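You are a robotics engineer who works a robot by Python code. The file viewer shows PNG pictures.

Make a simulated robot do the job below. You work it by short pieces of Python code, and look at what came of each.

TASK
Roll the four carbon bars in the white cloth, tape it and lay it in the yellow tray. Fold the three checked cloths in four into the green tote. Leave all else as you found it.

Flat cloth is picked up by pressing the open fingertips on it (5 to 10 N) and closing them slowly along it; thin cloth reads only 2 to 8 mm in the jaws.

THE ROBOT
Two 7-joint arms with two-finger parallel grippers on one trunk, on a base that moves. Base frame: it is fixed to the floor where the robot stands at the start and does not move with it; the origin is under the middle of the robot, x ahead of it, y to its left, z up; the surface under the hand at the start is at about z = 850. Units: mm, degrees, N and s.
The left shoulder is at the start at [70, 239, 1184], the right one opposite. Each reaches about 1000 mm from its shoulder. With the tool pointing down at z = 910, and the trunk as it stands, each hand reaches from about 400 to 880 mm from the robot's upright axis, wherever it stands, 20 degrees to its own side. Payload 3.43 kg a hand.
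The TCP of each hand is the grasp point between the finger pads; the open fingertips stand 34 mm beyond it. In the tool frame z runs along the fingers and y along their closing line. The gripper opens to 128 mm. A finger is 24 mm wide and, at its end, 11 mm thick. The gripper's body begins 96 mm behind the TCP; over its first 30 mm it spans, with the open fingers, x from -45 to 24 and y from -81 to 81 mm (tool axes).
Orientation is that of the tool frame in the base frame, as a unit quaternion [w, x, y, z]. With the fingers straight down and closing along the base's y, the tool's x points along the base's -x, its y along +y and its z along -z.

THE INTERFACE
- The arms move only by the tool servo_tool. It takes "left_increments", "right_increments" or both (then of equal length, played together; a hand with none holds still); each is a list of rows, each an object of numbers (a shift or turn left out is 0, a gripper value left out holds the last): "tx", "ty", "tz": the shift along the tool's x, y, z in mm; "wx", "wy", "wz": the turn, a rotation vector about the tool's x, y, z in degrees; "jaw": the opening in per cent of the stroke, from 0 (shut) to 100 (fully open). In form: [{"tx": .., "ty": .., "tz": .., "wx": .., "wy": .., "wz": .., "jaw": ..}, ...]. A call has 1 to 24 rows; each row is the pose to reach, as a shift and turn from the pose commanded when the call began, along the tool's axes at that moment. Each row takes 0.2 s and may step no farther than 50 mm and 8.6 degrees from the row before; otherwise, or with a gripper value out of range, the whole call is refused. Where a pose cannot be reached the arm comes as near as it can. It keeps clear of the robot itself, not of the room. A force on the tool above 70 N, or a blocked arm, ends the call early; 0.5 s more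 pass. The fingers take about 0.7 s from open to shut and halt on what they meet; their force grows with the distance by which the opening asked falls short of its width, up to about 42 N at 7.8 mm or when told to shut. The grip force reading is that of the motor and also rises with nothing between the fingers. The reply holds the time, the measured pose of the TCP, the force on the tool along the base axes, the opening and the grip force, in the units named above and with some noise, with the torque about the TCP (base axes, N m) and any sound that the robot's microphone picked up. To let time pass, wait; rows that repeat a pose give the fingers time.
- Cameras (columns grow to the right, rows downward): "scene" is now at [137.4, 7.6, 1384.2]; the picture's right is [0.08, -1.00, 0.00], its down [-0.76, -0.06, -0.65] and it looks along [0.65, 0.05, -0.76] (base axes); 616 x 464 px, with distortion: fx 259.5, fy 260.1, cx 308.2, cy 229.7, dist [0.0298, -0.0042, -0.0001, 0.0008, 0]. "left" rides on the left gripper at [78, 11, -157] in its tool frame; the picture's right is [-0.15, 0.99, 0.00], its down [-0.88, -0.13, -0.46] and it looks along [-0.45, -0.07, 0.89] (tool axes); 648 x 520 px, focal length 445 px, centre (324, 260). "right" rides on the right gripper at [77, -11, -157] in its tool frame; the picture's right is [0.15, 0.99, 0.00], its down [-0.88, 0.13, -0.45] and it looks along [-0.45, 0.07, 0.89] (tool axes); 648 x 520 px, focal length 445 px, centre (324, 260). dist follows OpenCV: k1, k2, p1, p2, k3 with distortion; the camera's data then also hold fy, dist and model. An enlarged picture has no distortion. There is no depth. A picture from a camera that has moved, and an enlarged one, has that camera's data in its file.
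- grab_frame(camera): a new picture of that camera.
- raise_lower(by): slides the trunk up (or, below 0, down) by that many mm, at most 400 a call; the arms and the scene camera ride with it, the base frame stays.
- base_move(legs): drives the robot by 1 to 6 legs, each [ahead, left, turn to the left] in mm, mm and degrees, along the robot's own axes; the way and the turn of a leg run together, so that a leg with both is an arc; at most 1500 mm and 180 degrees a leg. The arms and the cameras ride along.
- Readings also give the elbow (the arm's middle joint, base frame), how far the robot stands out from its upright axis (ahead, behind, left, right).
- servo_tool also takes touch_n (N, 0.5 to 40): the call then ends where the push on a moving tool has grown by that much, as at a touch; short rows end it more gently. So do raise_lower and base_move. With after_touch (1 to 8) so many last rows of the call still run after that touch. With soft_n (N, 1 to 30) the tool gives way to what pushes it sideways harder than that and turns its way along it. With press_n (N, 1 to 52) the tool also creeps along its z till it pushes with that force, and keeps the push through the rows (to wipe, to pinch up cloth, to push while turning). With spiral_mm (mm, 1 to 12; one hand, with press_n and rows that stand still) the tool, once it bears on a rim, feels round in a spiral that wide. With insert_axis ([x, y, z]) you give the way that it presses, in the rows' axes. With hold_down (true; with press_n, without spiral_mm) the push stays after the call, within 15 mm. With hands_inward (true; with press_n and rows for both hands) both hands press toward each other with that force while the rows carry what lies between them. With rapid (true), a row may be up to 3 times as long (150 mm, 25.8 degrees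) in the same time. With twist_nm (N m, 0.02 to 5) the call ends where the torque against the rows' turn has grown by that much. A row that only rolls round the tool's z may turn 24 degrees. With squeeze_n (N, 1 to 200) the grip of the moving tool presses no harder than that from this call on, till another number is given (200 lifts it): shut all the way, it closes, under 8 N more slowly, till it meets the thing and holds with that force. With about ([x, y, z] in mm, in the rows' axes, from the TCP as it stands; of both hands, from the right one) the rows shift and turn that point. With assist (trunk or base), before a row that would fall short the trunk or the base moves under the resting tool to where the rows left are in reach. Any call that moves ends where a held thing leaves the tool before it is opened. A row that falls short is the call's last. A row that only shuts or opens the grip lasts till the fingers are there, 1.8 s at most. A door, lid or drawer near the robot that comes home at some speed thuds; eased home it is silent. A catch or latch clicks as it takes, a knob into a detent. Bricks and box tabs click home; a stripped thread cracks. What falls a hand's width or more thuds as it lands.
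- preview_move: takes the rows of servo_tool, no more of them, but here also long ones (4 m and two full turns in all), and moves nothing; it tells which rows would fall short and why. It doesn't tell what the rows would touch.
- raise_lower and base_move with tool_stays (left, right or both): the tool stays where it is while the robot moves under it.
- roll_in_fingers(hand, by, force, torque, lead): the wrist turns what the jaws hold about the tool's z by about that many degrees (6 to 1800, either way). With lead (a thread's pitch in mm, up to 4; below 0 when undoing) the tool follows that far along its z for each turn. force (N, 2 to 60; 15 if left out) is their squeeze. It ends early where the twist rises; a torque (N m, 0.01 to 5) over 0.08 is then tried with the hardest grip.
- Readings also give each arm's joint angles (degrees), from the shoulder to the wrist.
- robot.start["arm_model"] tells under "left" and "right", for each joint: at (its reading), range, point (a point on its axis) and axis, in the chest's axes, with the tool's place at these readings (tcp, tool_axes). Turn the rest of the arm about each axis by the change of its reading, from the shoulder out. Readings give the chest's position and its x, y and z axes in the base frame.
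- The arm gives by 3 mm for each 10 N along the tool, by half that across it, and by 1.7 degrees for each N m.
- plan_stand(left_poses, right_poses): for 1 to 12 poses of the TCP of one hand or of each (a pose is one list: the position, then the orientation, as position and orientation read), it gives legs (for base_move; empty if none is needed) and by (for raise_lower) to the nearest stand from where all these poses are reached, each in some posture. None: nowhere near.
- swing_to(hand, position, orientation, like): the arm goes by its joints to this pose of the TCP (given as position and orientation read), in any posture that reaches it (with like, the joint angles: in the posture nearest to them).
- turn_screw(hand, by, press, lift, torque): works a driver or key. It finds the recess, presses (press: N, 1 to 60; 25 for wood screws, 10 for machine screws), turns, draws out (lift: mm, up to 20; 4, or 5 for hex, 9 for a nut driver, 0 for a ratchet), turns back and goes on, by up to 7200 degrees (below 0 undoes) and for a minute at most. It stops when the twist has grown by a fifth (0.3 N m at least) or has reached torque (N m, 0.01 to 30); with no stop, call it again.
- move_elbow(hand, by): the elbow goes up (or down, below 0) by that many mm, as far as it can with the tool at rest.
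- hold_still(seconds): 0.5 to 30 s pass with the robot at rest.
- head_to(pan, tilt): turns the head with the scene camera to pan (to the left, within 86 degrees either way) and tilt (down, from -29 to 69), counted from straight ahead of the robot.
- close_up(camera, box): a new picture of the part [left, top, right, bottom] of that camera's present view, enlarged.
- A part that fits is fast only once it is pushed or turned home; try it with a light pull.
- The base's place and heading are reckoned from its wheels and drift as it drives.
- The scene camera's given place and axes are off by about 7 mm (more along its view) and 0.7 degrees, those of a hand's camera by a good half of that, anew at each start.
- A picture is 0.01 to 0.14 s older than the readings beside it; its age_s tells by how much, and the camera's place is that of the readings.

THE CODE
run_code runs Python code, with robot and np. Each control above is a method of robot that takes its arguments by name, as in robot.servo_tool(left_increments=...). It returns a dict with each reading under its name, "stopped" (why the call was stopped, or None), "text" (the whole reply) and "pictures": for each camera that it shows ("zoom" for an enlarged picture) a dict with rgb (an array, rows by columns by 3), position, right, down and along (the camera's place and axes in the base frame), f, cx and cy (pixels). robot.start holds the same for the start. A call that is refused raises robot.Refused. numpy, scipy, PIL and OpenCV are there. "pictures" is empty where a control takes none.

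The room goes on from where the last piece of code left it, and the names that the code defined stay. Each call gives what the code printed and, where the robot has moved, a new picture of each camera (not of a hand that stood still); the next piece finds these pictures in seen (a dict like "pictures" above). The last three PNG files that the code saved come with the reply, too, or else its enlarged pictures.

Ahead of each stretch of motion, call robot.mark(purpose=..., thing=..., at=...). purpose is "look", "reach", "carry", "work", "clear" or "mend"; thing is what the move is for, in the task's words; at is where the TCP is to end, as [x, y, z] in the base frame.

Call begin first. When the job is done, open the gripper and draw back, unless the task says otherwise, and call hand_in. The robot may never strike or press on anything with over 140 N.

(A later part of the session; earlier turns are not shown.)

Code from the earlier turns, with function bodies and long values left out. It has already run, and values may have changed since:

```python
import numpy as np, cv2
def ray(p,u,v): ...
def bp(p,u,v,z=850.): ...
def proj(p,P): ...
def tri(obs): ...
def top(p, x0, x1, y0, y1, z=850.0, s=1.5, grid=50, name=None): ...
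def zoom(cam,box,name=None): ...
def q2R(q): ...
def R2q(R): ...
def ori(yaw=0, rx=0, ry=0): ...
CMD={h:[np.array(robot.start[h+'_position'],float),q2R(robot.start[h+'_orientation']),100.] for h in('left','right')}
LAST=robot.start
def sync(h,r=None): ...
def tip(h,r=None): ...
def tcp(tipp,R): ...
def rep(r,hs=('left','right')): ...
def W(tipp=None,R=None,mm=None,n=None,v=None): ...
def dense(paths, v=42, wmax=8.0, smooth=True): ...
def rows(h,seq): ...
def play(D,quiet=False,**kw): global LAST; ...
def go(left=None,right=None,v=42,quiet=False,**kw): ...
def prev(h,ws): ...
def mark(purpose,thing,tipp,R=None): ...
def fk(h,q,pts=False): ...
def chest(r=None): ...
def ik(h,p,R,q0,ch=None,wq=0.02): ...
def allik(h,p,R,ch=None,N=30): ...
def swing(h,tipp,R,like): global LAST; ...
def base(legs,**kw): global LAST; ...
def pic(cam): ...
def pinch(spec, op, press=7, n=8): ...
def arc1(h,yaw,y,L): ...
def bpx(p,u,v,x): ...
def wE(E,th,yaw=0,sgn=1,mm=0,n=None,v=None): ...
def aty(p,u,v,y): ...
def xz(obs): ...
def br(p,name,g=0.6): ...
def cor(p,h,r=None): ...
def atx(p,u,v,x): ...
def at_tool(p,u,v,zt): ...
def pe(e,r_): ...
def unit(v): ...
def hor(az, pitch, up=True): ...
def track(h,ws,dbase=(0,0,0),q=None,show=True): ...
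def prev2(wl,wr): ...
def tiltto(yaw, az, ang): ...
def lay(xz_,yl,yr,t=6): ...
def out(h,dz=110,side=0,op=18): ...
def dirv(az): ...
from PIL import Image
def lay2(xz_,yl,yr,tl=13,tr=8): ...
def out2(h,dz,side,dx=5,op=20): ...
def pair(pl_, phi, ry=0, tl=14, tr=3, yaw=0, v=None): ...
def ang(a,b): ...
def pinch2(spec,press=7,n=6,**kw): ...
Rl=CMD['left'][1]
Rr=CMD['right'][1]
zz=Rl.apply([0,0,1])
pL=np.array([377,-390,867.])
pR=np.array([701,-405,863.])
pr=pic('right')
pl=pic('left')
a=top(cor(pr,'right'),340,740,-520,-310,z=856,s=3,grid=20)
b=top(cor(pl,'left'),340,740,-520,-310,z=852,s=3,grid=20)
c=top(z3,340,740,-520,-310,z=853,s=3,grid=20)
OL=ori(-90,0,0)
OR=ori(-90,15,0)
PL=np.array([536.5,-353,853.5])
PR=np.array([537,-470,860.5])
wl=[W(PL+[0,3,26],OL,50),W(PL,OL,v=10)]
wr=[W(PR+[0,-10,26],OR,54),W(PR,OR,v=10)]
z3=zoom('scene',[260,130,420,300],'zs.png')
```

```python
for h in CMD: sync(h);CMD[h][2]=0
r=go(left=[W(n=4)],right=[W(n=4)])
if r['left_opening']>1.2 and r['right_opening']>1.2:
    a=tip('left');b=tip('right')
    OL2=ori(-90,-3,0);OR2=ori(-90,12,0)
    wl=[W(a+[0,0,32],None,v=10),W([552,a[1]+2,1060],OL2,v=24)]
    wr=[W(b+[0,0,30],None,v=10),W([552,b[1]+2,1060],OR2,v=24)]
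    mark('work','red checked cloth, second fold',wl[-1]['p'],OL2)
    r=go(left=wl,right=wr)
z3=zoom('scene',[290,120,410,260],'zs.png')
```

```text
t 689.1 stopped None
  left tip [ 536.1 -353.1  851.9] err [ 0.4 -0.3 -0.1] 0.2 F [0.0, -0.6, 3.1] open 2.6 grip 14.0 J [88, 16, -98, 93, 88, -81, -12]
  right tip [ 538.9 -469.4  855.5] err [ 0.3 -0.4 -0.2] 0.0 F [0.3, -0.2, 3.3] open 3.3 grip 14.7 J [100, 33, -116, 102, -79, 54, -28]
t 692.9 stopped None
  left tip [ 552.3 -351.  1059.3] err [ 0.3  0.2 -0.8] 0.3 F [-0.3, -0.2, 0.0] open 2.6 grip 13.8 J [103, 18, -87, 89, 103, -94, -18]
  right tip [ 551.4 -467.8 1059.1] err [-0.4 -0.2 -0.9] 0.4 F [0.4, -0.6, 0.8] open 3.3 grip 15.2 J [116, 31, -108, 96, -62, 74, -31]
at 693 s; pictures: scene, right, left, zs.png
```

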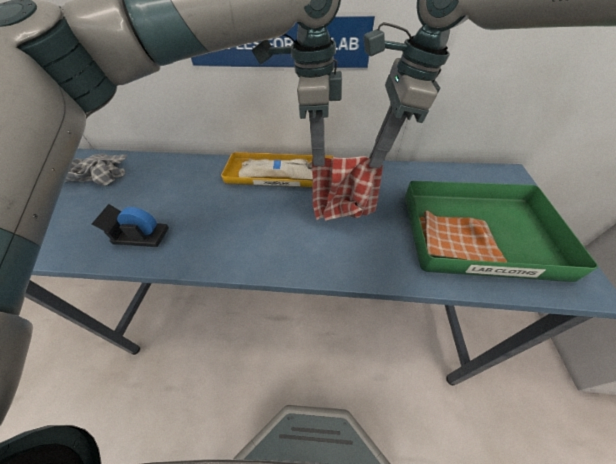

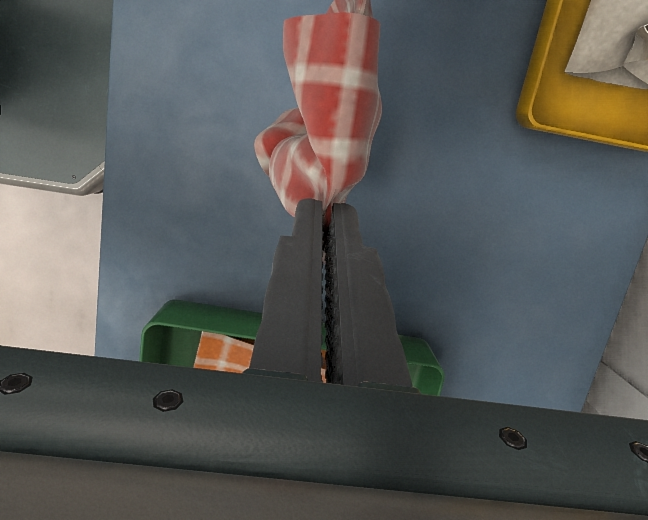

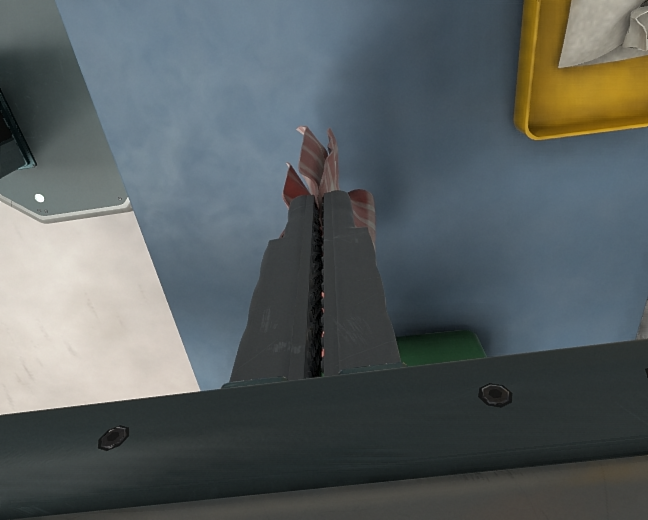

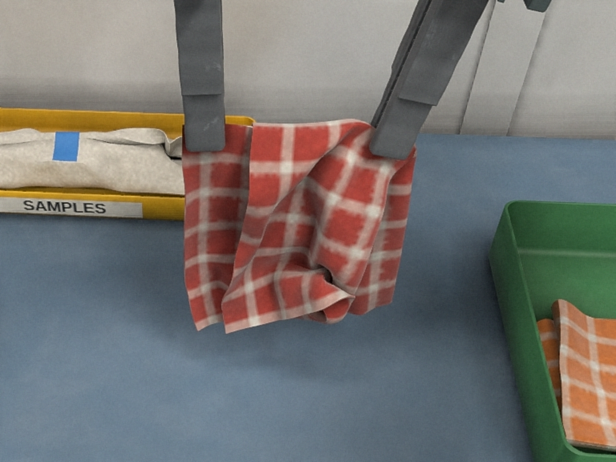

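```python
z3=zoom('scene',[305,150,390,228],'zs.png');z1=zoom('right',[230,0,420,230],'zr.png');z2=zoom('left',[250,100,410,260],'zl.png')
```

```text
at 694 s; pictures: zs.png, zr.png, zl.png
```

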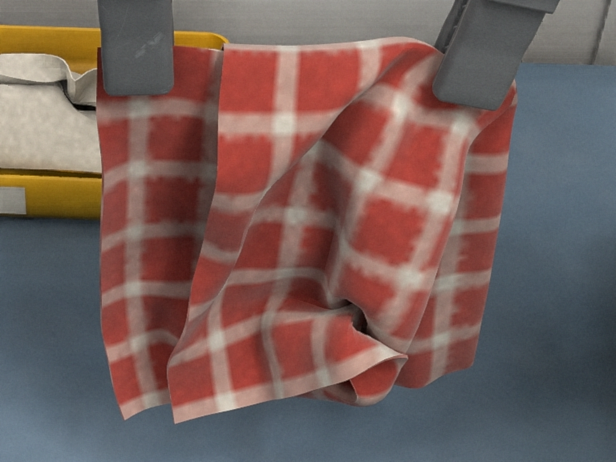

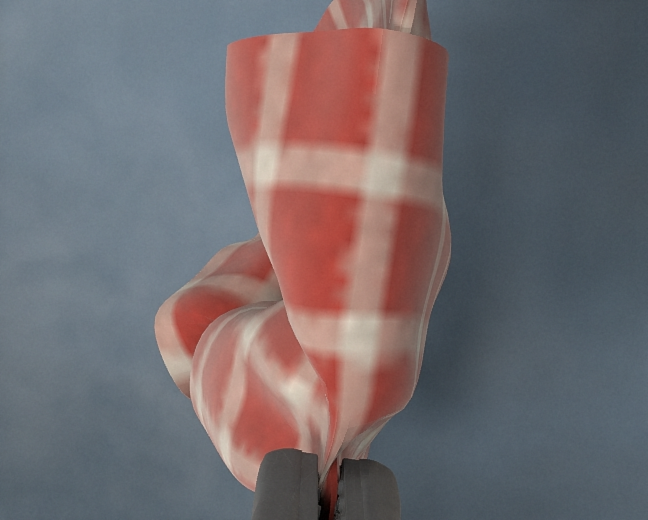

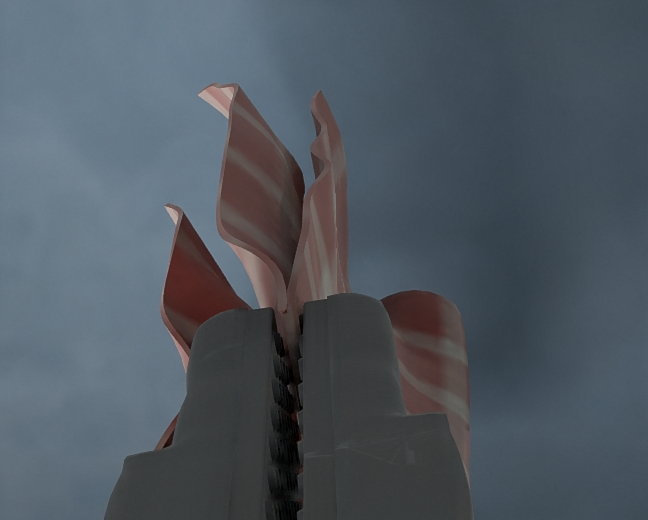

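```python
a=tip('left');b=tip('right');SPY=a[1]-b[1];print(SPY)
wl=[W([480,a[1],1088],OL2),W([400,a[1],1095],OL2)];wr=[W([480,b[1],1088],OR2),W([400,b[1],1095],OR2)]
if prev2(wl,wr):
    mark('carry','red checked cloth',[400,-790,1095],OL2)
    r=go(left=wl,right=wr,v=34)
    base([[2,-436,0]])
print(tip('left'),tip('right'),LAST['left_opening'],LAST['right_opening'])
ps=pic('scene');z3=zoom('scene',[200,130,440,310],'zs.png')
```

```text
116.74275514894452
every row is in reach
t 695.3 stopped None
  left tip [ 400.1 -351.2 1094.3] err [ 0.1 -0.1 -0.8] 0.3 F [-0.3, -0.2, 0.9] open 2.6 grip 14.7 J [109, 21, -84, 115, 111, -91, 5]
  right tip [ 399.7 -468.  1094.2] err [-0.2 -0.1 -0.8] 0.3 F [-0.9, -0.6, 0.3] open 3.3 grip 15.8 J [126, 38, -106, 123, -60, 70, -13]
[-65.1, -798.3, -0.5] None
[ 401.54691276 -790.37798081 1094.34656179] [ 400.40933197 -907.6189698  1094.0245286 ] 2.6 3.3
at 699 s; pictures: scene, right, left, zs.png
```

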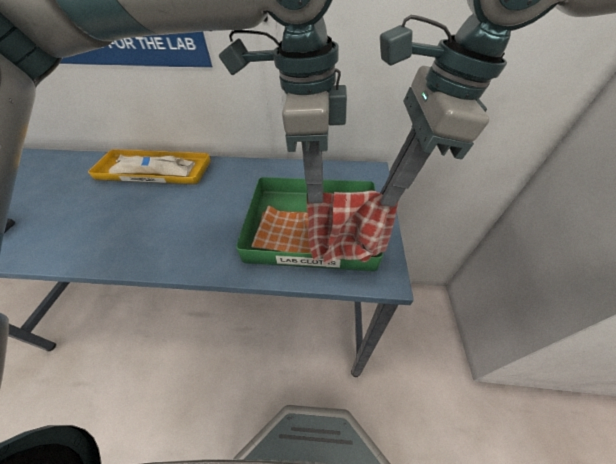

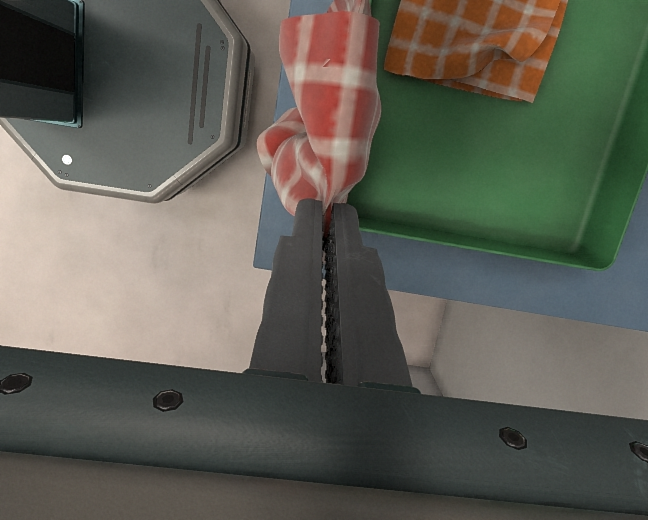

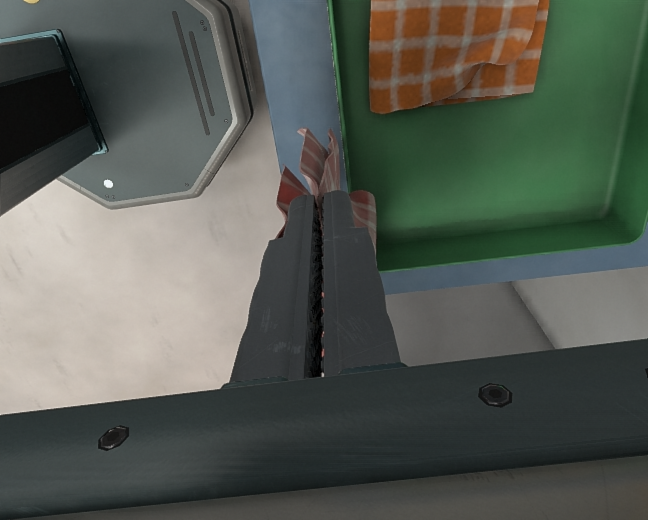

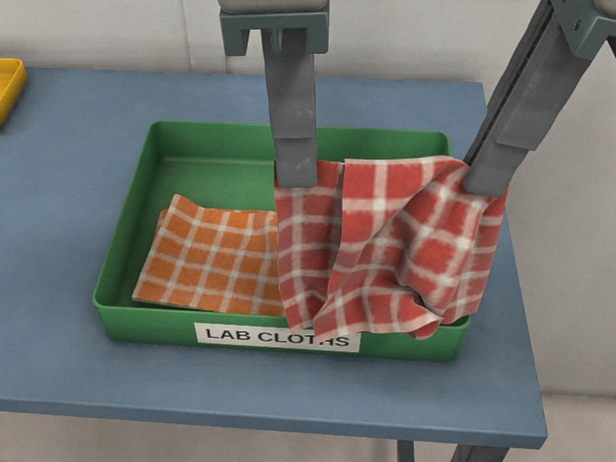

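```python
pl=pic('left');pr=pic('right');R_=cor(pr,'right');L_=cor(pl,'left')
print('rim R',[bp(R_,u,v,907).round(0) for u,v in [(365,230),(480,250),(605,268),(635,205)]])
print('rim L',[bp(L_,u,v,907).round(0) for u,v in [(333,30),(345,160),(385,271),(635,243)]])
print('floor R',bp(R_,450,222,854),bp(R_,578,248,854))
print('orange',bp(R_,385,71,858),bp(R_,533,102,858),bp(L_,375,113,858),bp(L_,534,93,858))
print('red right edge',atx(z3,508,190,402),atx(z3,478,311,408),'left',atx(z3,274,165,402),atx(z3,292,332,390))
```

```text
rim R [array([ 449., -940.,  907.]), array([ 557., -944.,  907.]), array([ 678., -945.,  907.]), array([ 686., -884.,  907.])]
rim L [array([ 421., -724.,  907.]), array([ 417., -824.,  907.]), array([ 441., -941.,  907.]), array([ 681., -947.,  907.])]
floor R [ 541.66495117 -929.73329342  854.        ] [ 681.17289004 -937.99390138  854.        ]
orange [ 449.62937563 -799.32552915  858.        ] [ 593.64333041 -805.4820544   858.        ] [ 450.11527163 -799.73200426  858.        ] [ 594.18918374 -804.18016188  858.        ]
red right edge [ 402.         -922.76667661 1086.21449274] [ 408.         -936.09963188  943.36968527] left [ 402.         -769.07883176 1098.96791263] [ 390.         -784.08934816  924.36388977]
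at 700 s; pictures: none, as the robot has not moved
```

```python
for h in CMD: CMD[h][2]=0
path=[(368,1068,0),(356,1030,0),(420,1010,4),(500,978,8),(575,930,10),(618,890,10),(640,869,10)]
wl,wr=lay2(path,-782,-782-SPY,tl=4,tr=11)
if prev2(wl,wr):
    mark('carry','red checked cloth into the green tote',wl[-1]['p'],wl[-1]['R'])
    r=go(left=wl,right=wr,v=24)
pl=pic('left');pr=pic('right');z3=zoom('scene',[230,150,410,290],'zs.png')
```

```text
every row is in reach
t 704.8 stopped None
  left tip [ 639.7 -781.3  868.7] err [-0.4  0.8 -0.3] 0.2 F [-0.5, 0.0, 0.4] open 2.6 grip 14.0 J [87, 9, -94, 58, 100, -88, -41]
  right tip [ 641.3 -898.1  869.4] err [1.4 0.7 0.3] 0.2 F [-1.2, 0.3, 2.2] open 3.3 grip 14.7 J [95, 18, -111, 64, -61, 75, -52]
at 705 s; pictures: scene, right, left, zs.png
```

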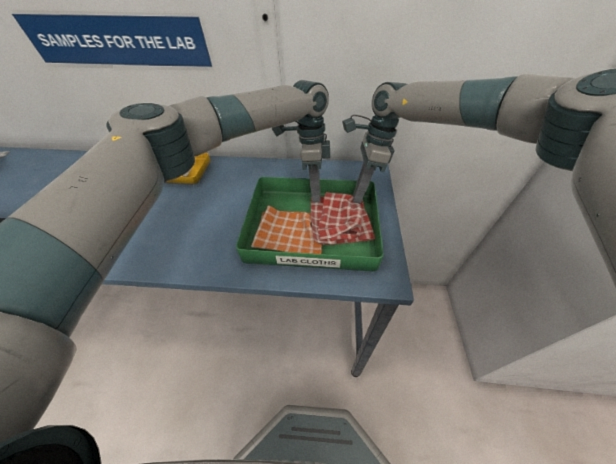

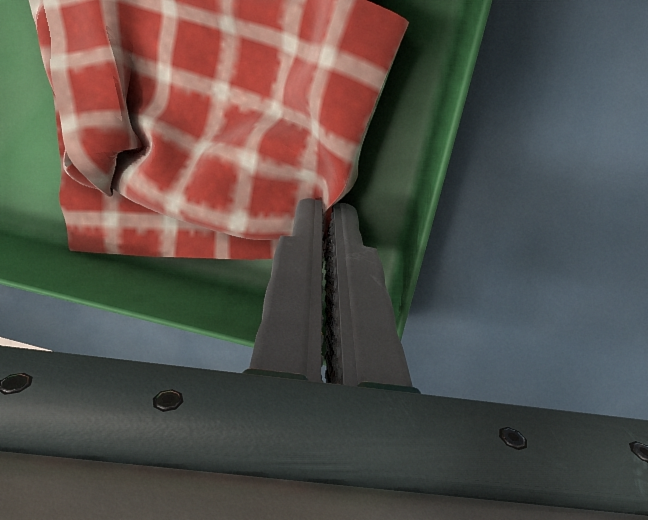

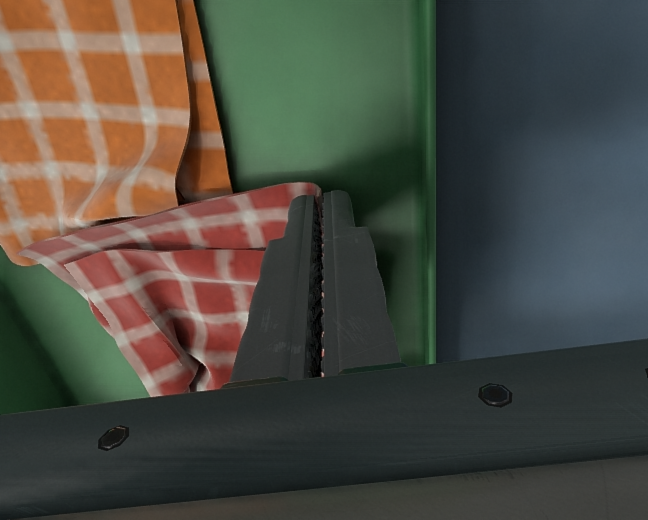

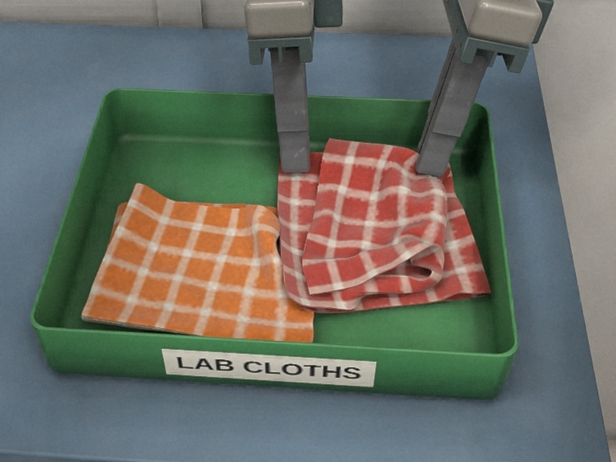

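```python
z1=zoom('right',[20,40,220,260],'zr.png');z3=zoom('scene',[330,212,382,250],'zs.png')
```

```text
at 705 s; pictures: zr.png, zs.png
```

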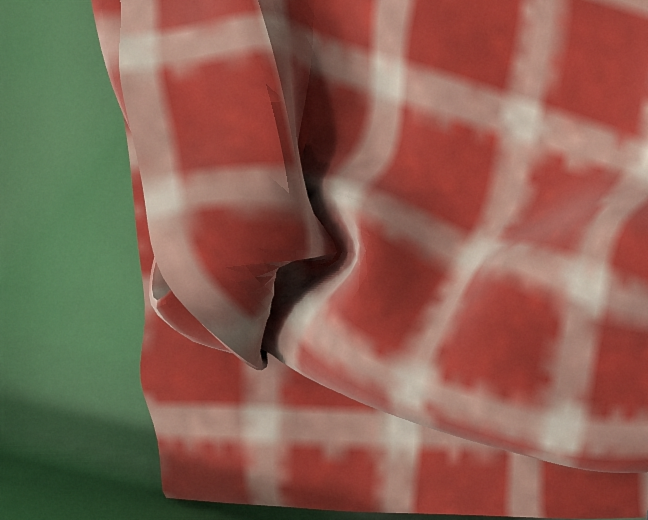

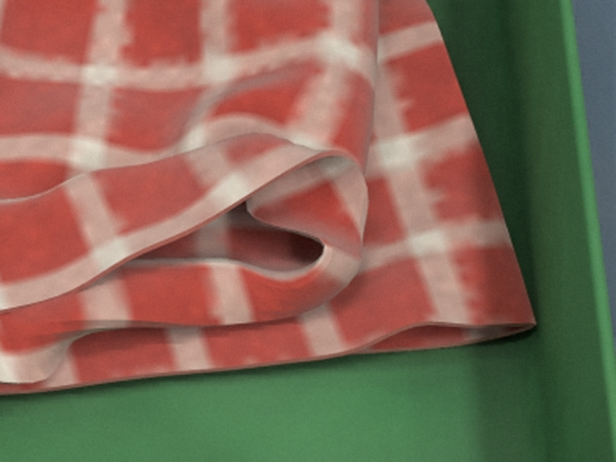

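```python
R1=cor(z1,'right')
for n,a,b in [('lobe',(262,368),(340,152)),('band cross',(165,195),(235,190)),('band cross2',(135,52),(110,252)),('pleat top',(328,245),(255,135)),('bottom fold end',(166,497),(536,325)),('lower lobe',(152,300),(325,265)),('cross behind',(410,385),(338,55)),('cross behind2',(385,85),(85,150))]:
    X,e=tri([(R1,*a),(z3,*b)]);print(n,X,e)
z4=zoom('scene',[240,170,395,262])
a=top(z4,420,700,-950,-600,z=860,s=3,grid=20,name='a.png')
```

```text
lobe [ 541.  -898.7  876.5] [2.4, 2.4]
band cross [ 523.2 -871.1  881.6] [0.6, 0.6]
band cross2 [ 510.8 -845.3  873.3] [0.2, 0.2]
pleat top [ 549.9 -877.   870.3] [1.6, 1.6]
bottom fold end [ 507.3 -939.3  859.8] [0.3, 0.3]
lower lobe [ 512.3 -892.5  870.8] [0.2, 0.2]
cross behind [ 571.6 -898.5  875.3] [0.7, 0.7]
cross behind2 [ 553.7 -842.2  858. ] [1.0, 1.0]
at 705 s; pictures: a.png
```

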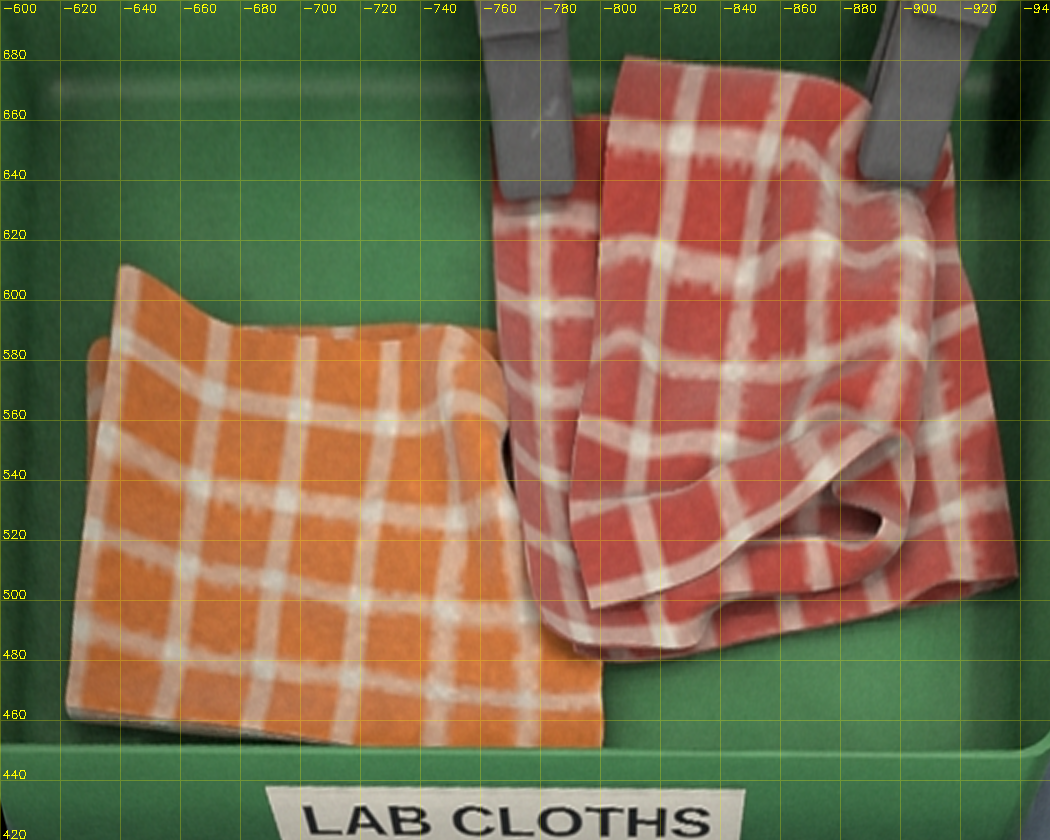

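```python
Rl=CMD['left'][1];pL=CMD['left'][0]+Rl.apply([0,0,34])
OS=ori(0,0,-24)
wl=[W(pL+[3,0,0],Rl,20,n=3),W(pL+[8,0,38],Rl,20,v=16),W([575,-800,930],ori(-45,0,-12),16),W([555,-876,905],OS,14),W([566,-880,866],OS,14,v=12)]
if prev2(wl,[None]*5):
    mark('work','red checked cloth, smooth the tuck',wl[-1]['p'],OS)
    r=go(left=wl,v=30)
z3=zoom('scene',[290,170,400,260],'zs.png')
```

```text
every row is in reach
t 710.5 stopped None
  left tip [ 566.  -879.6  865.9] err [ 0.   0.4 -0.1] 0.0 F [-0.6, 0.2, 1.1] open 13.7 grip 0.1 J [89, 6, -101, 99, 63, -82, 98]
at 711 s; pictures: scene, left, zs.png
```

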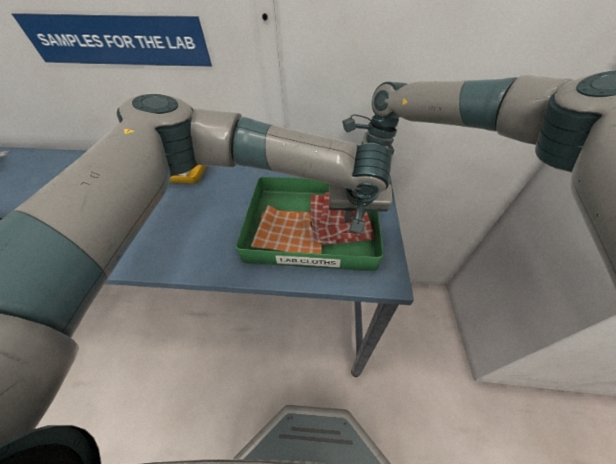

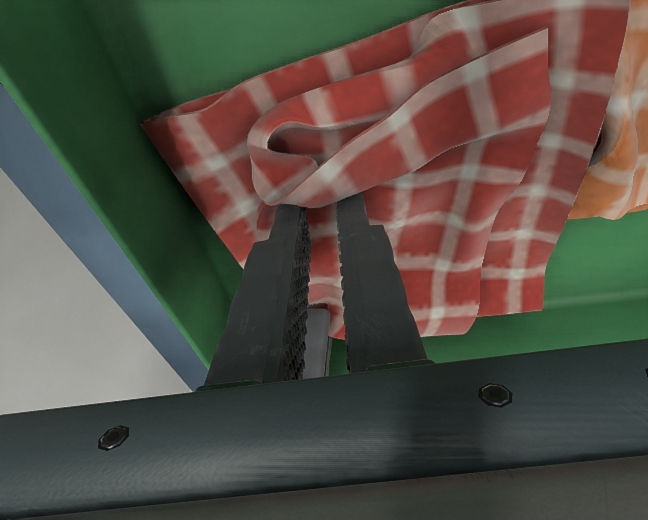

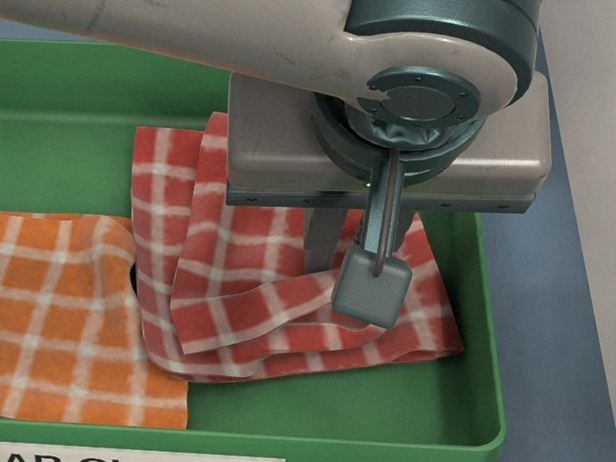

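```python
mark('work','red checked cloth, smooth the tuck',[500,-895,905],OS)
r=go(left=[W([530,-888,865],OS,v=9),W([498,-896,867],OS,v=9),W([492,-896,905],OS,v=14)])
z2=zoom('left',[100,0,600,380],'zl.png');pr=pic('right')
Image.fromarray(pr['rgb']).save('r.png')
```

```text
t 713.4 stopped None
  left tip [ 491.5 -895.3  905.3] err [-0.5  0.7  0.3] 0.1 F [-0.7, 0.2, 0.2] open 13.7 grip 0.1 J [92, 4, -99, 110, 66, -89, 108]
at 713 s; pictures: scene, left, zl.png, r.png
```

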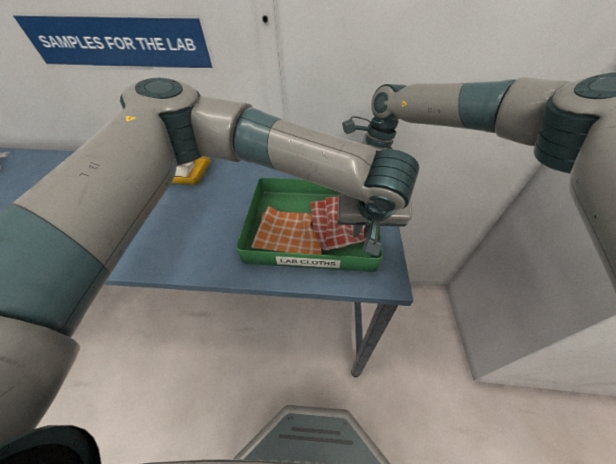

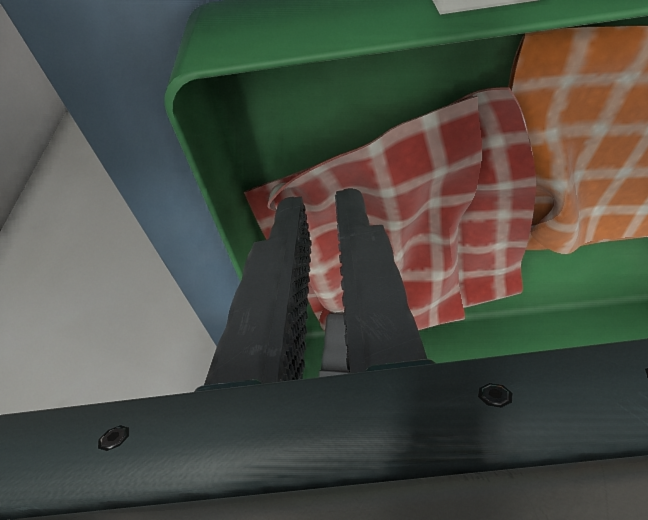

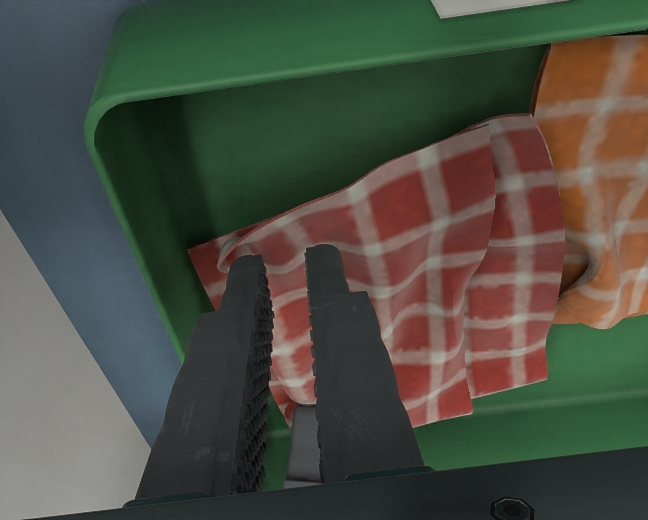

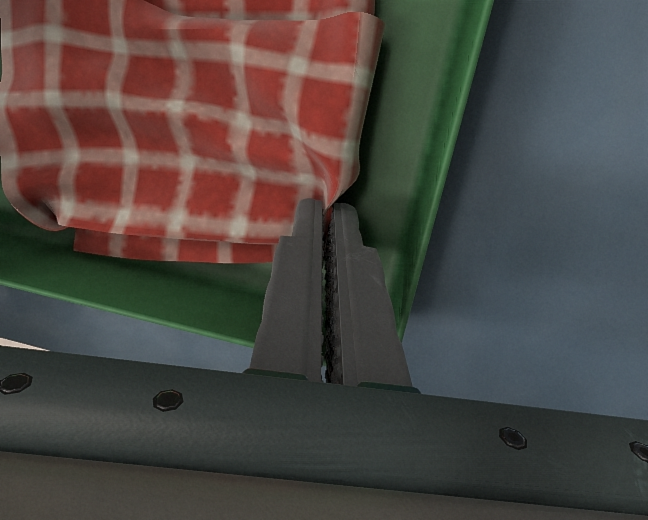

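```python
Rr=CMD['right'][1];pR=CMD['right'][0]+Rr.apply([0,0,34]);zz=Rr.apply([0,0,1])
OO=ori(0,0,-8)
wr=[W(pR+[3,0,0],Rr,20,n=3),W(pR+[6,0,0]-zz*38,Rr,22,v=16),W([600,-985,1010],ori(-95,12,0),30)]
wl=[W([515,-850,925],ori(0,0,-20),22),W([545,-800,925],ori(0,0,-14),26),W([575,-752,915],OO,28)]
if prev2(wl,wr):
    mark('mend','orange checked cloth, tucked corner',wl[-1]['p'],OO)
    r=go(left=wl,right=wr,v=30)
z2=zoom('left',[160,20,480,300],'zl.png');z3=zoom('scene',[280,195,335,240],'zs.png');z4=zoom('scene',[230,150,410,290],'zs2.png')
```

```text
every row is in reach
t 716.6 stopped None
  left tip [ 575.1 -751.6  915.4] err [0.  0.5 0.4] 0.3 F [-0.8, 0.1, 1.2] open 26.6 grip 0.1 J [92, 22, -94, 98, 83, -84, 77]
  right tip [ 600.5 -984.1 1009.8] err [ 0.5  0.9 -0.3] 0.2 F [0.2, -0.4, 0.1] open 30.3 grip 0.0 J [110, 36, -110, 89, -65, 74, -39]
at 717 s; pictures: scene, right, left, zl.png, zs.png, zs2.png
```

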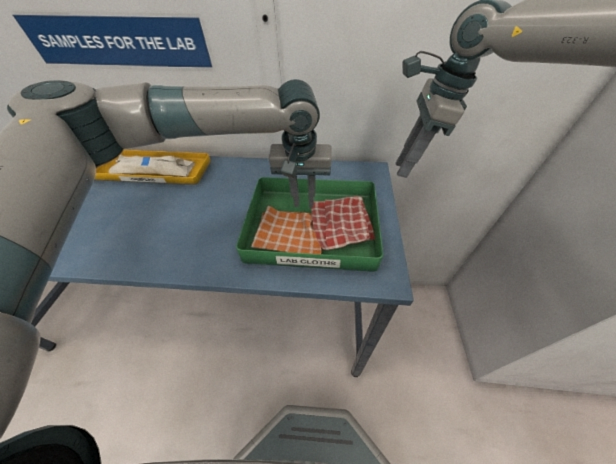

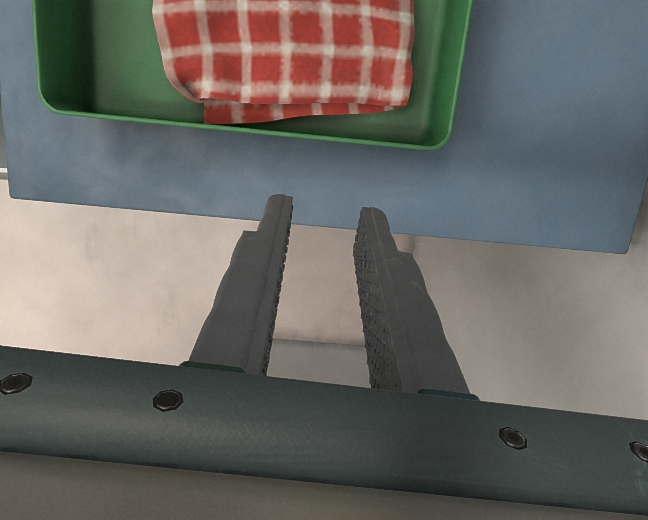

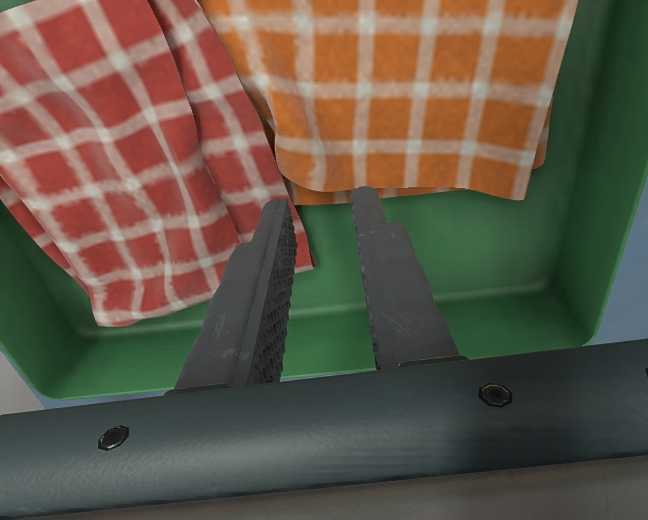

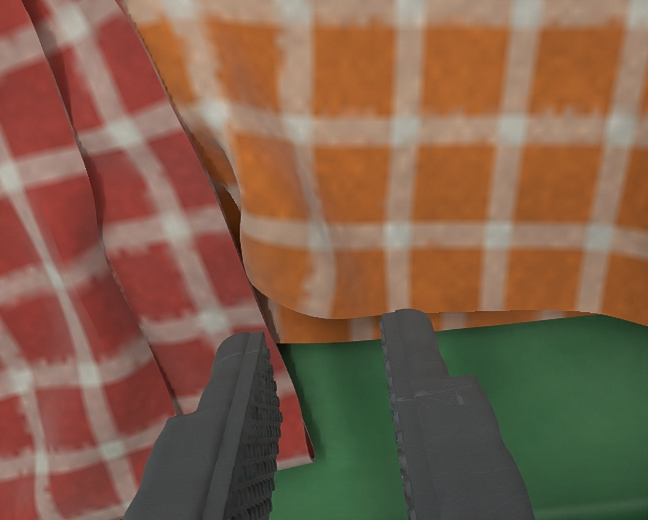

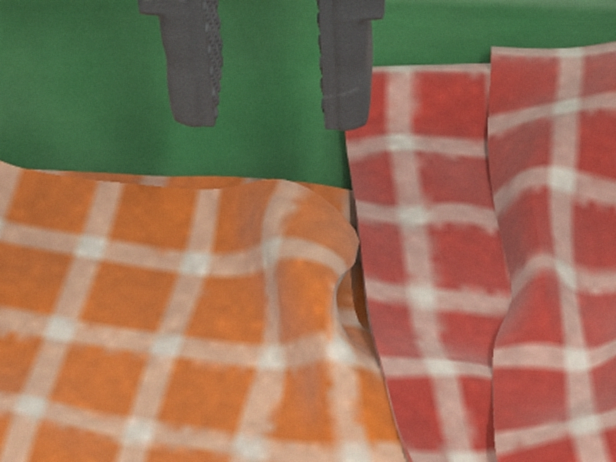

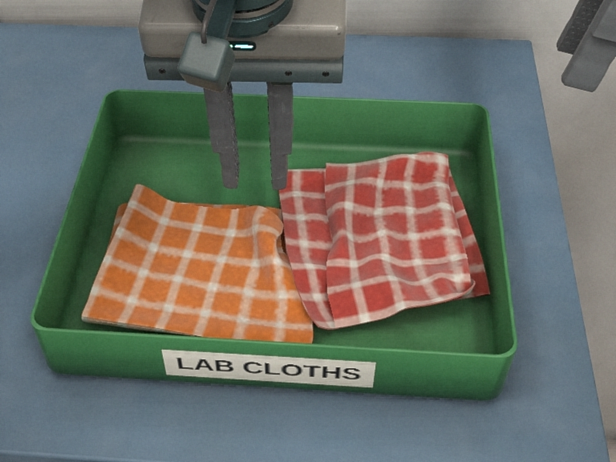

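```python
print(tip('left'),tip('right'))
from PIL import Image
for c in ['scene','left']:
    p=pic(c); Image.fromarray(p['rgb']).save(f'/tmp/n_{c}.png')
```

```text
[ 575.11329485 -751.63558577  915.44270051] [ 600.46937313 -984.07249624 1009.75548538]
at 717 s; pictures: n_scene.png, n_left.png
```

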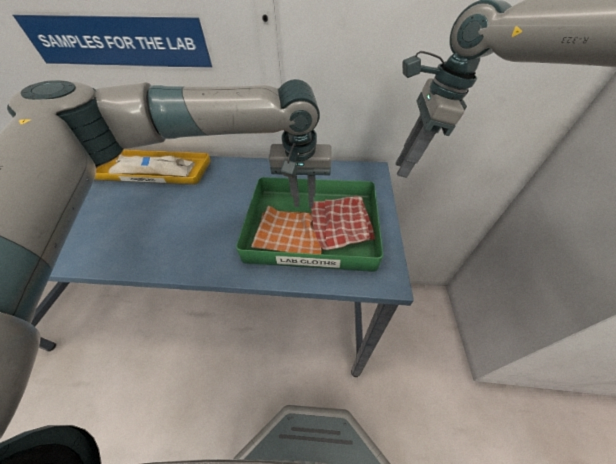

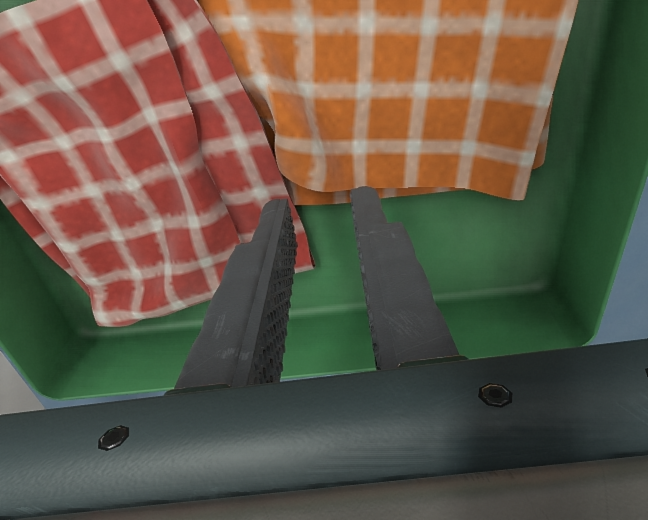

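```python
zl=zoom('left',[180,40,420,240],'/tmp/z1.png')
zs=zoom('scene',[235,170,390,275],'/tmp/z2.png')
pl=pic('left')
top(cor(pl,'left'),430,690,-950,-590,z=862,s=2.5,name='/tmp/z3.png');
print(LAST['text'])
```

```text
t: 716.6
left_position: [570.3, -751.5, 949.1]
left_orientation: [0.071, 0.0, 0.998, -0.002]
left_ft_force: [-0.8, 0.1, 1.2]
left_ft_torque: [-0.03, -0.13, -0.01]
left_opening: 26.6
left_finger_force: 0.1
left_joint angles: [92.0, 22.3, -94.0, 98.0, 83.3, -84.3, 76.8]
left_elbow: [420.0, -431.0, 1205.0]
right_position: [600.5, -991.2, 1043.0]
right_orientation: [-0.078, 0.733, 0.673, 0.071]
right_ft_force: [0.2, -0.4, 0.1]
right_ft_torque: [0.06, 0.06, 0.05]
right_opening: 30.3
right_finger_force: 0.0
right_joint angles: [110.4, 36.0, -110.1, 88.8, -65.2, 73.9, -38.6]
right_elbow: [348.0, -1269.0, 1310.0]
left joints allow a turn about the tool's z of: [240.0, -100.0]
right joints allow a turn about the tool's z of: [230.0, -130.0]
trunk travel left (down, up): [-673.0, 267.0]
robot x, y, heading: [-65.1, -798.2, -0.5]
stands out: [730.0, 300.0, 440.0, 550.0]
chest position: [-57.0, -798.9, 1193.1]
chest axes: [[0.9999, -0.01, -0.0048], [0.01, 0.9999, 0.0006], [0.0047, -0.0006, 1.0]]
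head pan, tilt: [4.4, 49.4]
at 717 s; pictures: z1.png, z2.png, z3.png
```

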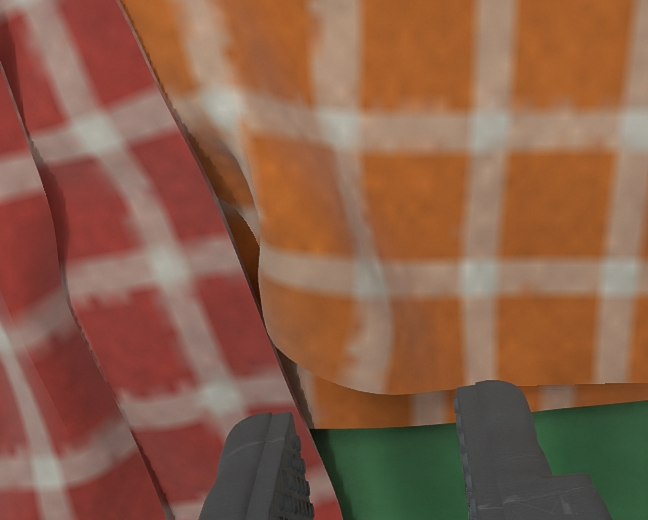

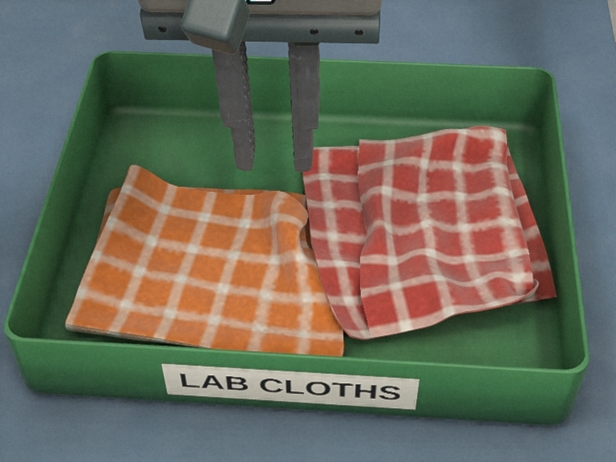

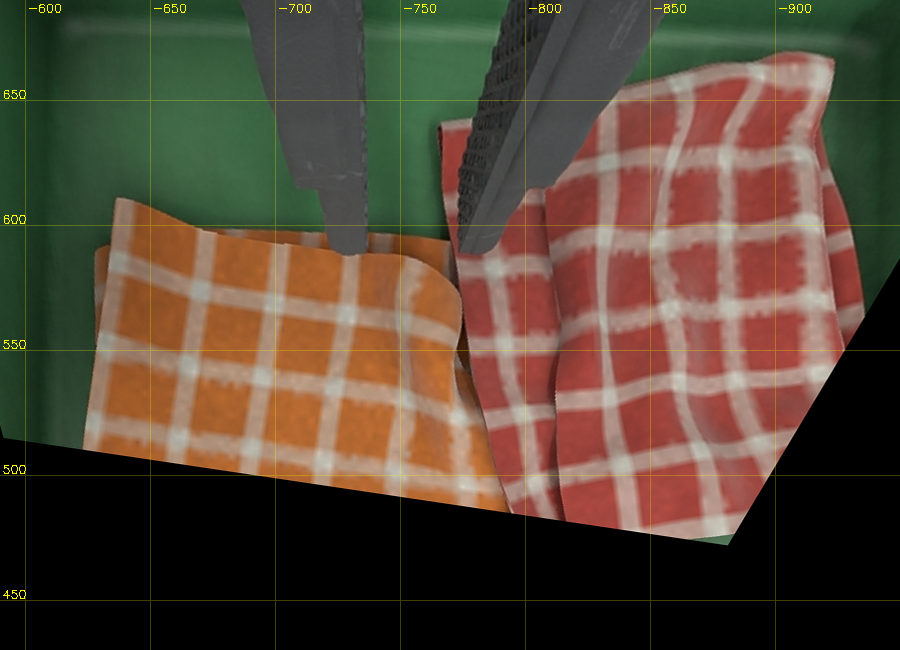

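```python
zl=zoom('left',[230,80,360,220],'/tmp/z1.png')
zs=zoom('scene',[285,195,335,240],'/tmp/z2.png')
print(zl['rgb'].shape,zs['rgb'].shape)
zr=pic('right');Image.fromarray(zr['rgb']).save('/tmp/z3.png')
```

```text
(520, 648, 3) (462, 616, 3)
at 717 s; pictures: z1.png, z2.png, z3.png
```

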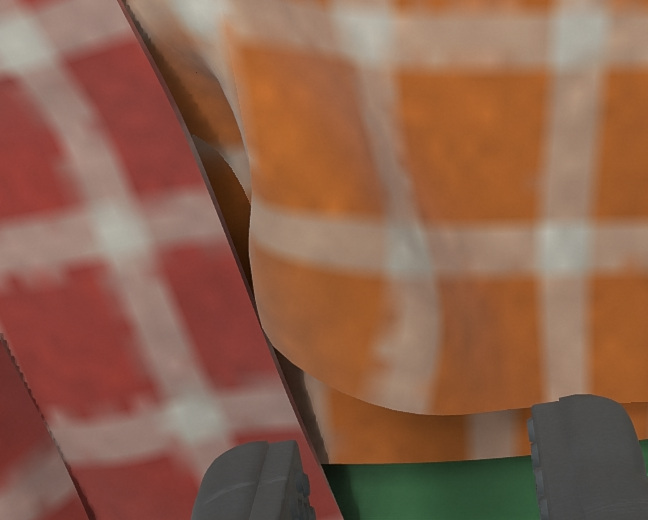

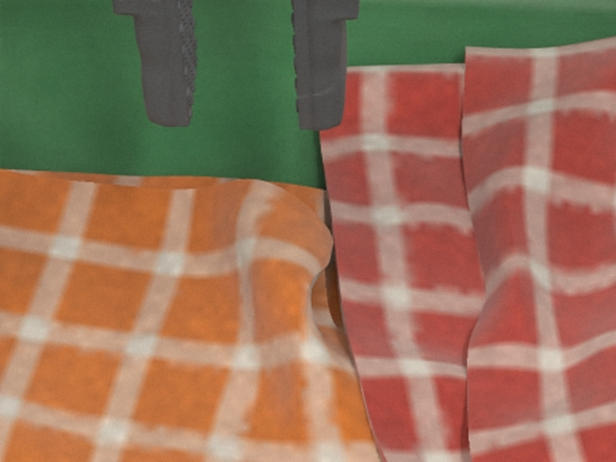

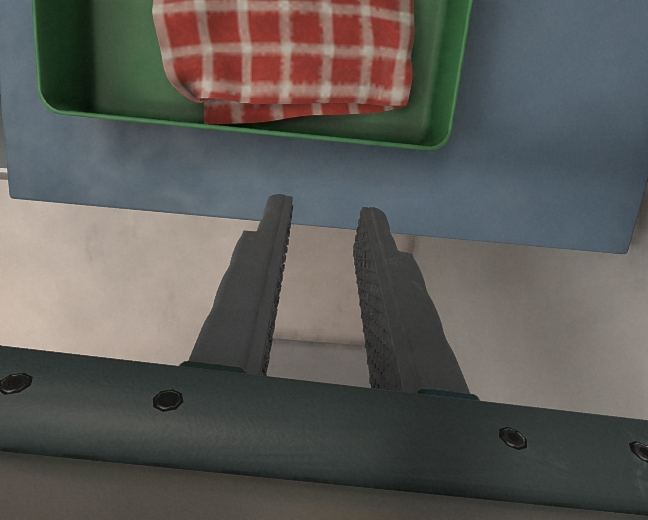

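```python
zlc=cor(zl,'left')
for n,a,b in [('A hump',(408,255),(245,250)),('B flat',(565,247),(170,263)),('red C',(120,238),(397,297)),('red D',(197,422),(385,215)),('E',(362,32),(245,355)),('F',(580,35),(140,345)),('edge',(400,412),(255,181)),('rim',(252,232),(322,265)),('G',(200,10),(315,350))]:
    print(n,tri([(zlc,*a),(zs,*b)]))
```

```text
A hump (array([ 560.8, -750.1,  864.7]), [0.8, 0.8])
B flat (array([ 570.1, -727.6,  847.4]), [0.0, 0.0])
red C (array([ 554.5, -791.9,  856.5]), [1.3, 1.3])
red D (array([ 586.1, -787.5,  855.2]), [1.6, 1.6])
E (array([ 531.7, -752.1,  855.4]), [0.7, 0.7])
F (array([ 538.5, -722.5,  849.1]), [0.1, 0.1])
edge (array([ 581.2, -753. ,  871.5]), [2.6, 2.6])
rim (array([ 552.3, -771.1,  869.6]), [0.6, 0.6])
G (array([ 522.1, -771.3,  870.3]), [0.8, 0.8])
at 717 s; pictures: none, as the robot has not moved
```

```python
OO=ori(0,0,-8)
mark('mend','orange cloth, tucked corner',[571,-759,866],OO)
r=go(left=[W([572,-759,890],OO,33,n=3),W([571,-759,865],OO,33,v=12),W(None,None,0,n=5),W(n=2)])
```

```text
t 727.2 stopped None
  left tip [ 571.2 -759.1  865.5] err [0.2 0.  0.5] 0.1 F [-1.1, 0.4, 2.2] open 3.0 grip 11.6 J [89, 21, -97, 97, 80, -81, 78]
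at 727 s; pictures: scene, left
```

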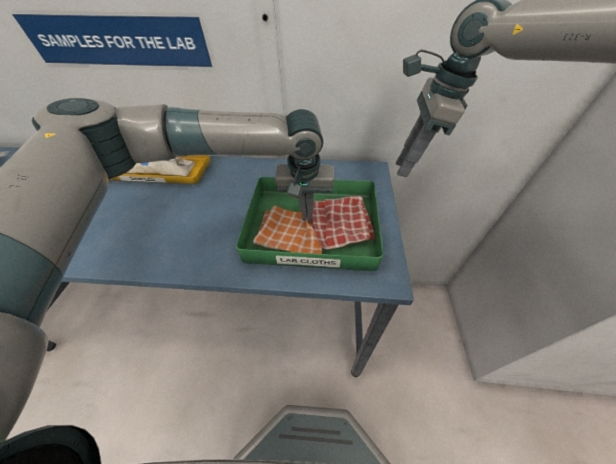

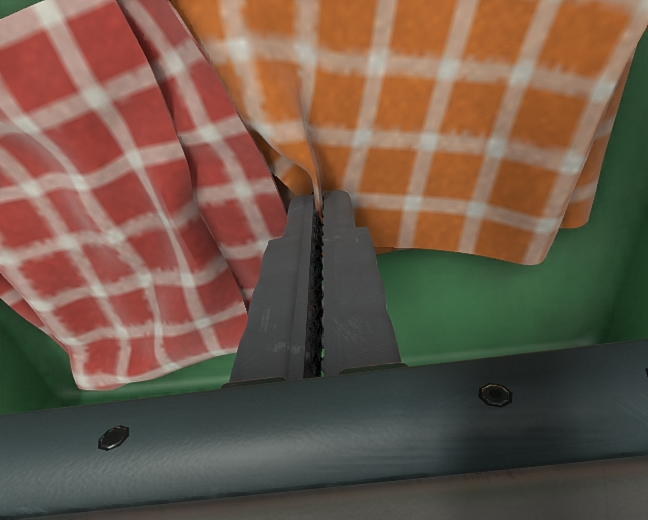

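```python
mark('mend','orange cloth, tucked corner',[564,-759,897],OO)
r=go(left=[W([564,-759,897],OO,v=10)])
zs=zoom('scene',[245,170,365,265],'/tmp/z2.png')
zl=zoom('left',[180,40,420,260],'/tmp/z1.png')
```

```text
t 728.4 stopped None
  left tip [ 564.3 -758.8  897. ] err [0.3 0.3 0. ] 0.2 F [-0.4, 0.4, 0.1] open 3.0 grip 11.1 J [91, 22, -96, 99, 82, -83, 79]
at 728 s; pictures: scene, left, z2.png, z1.png
```

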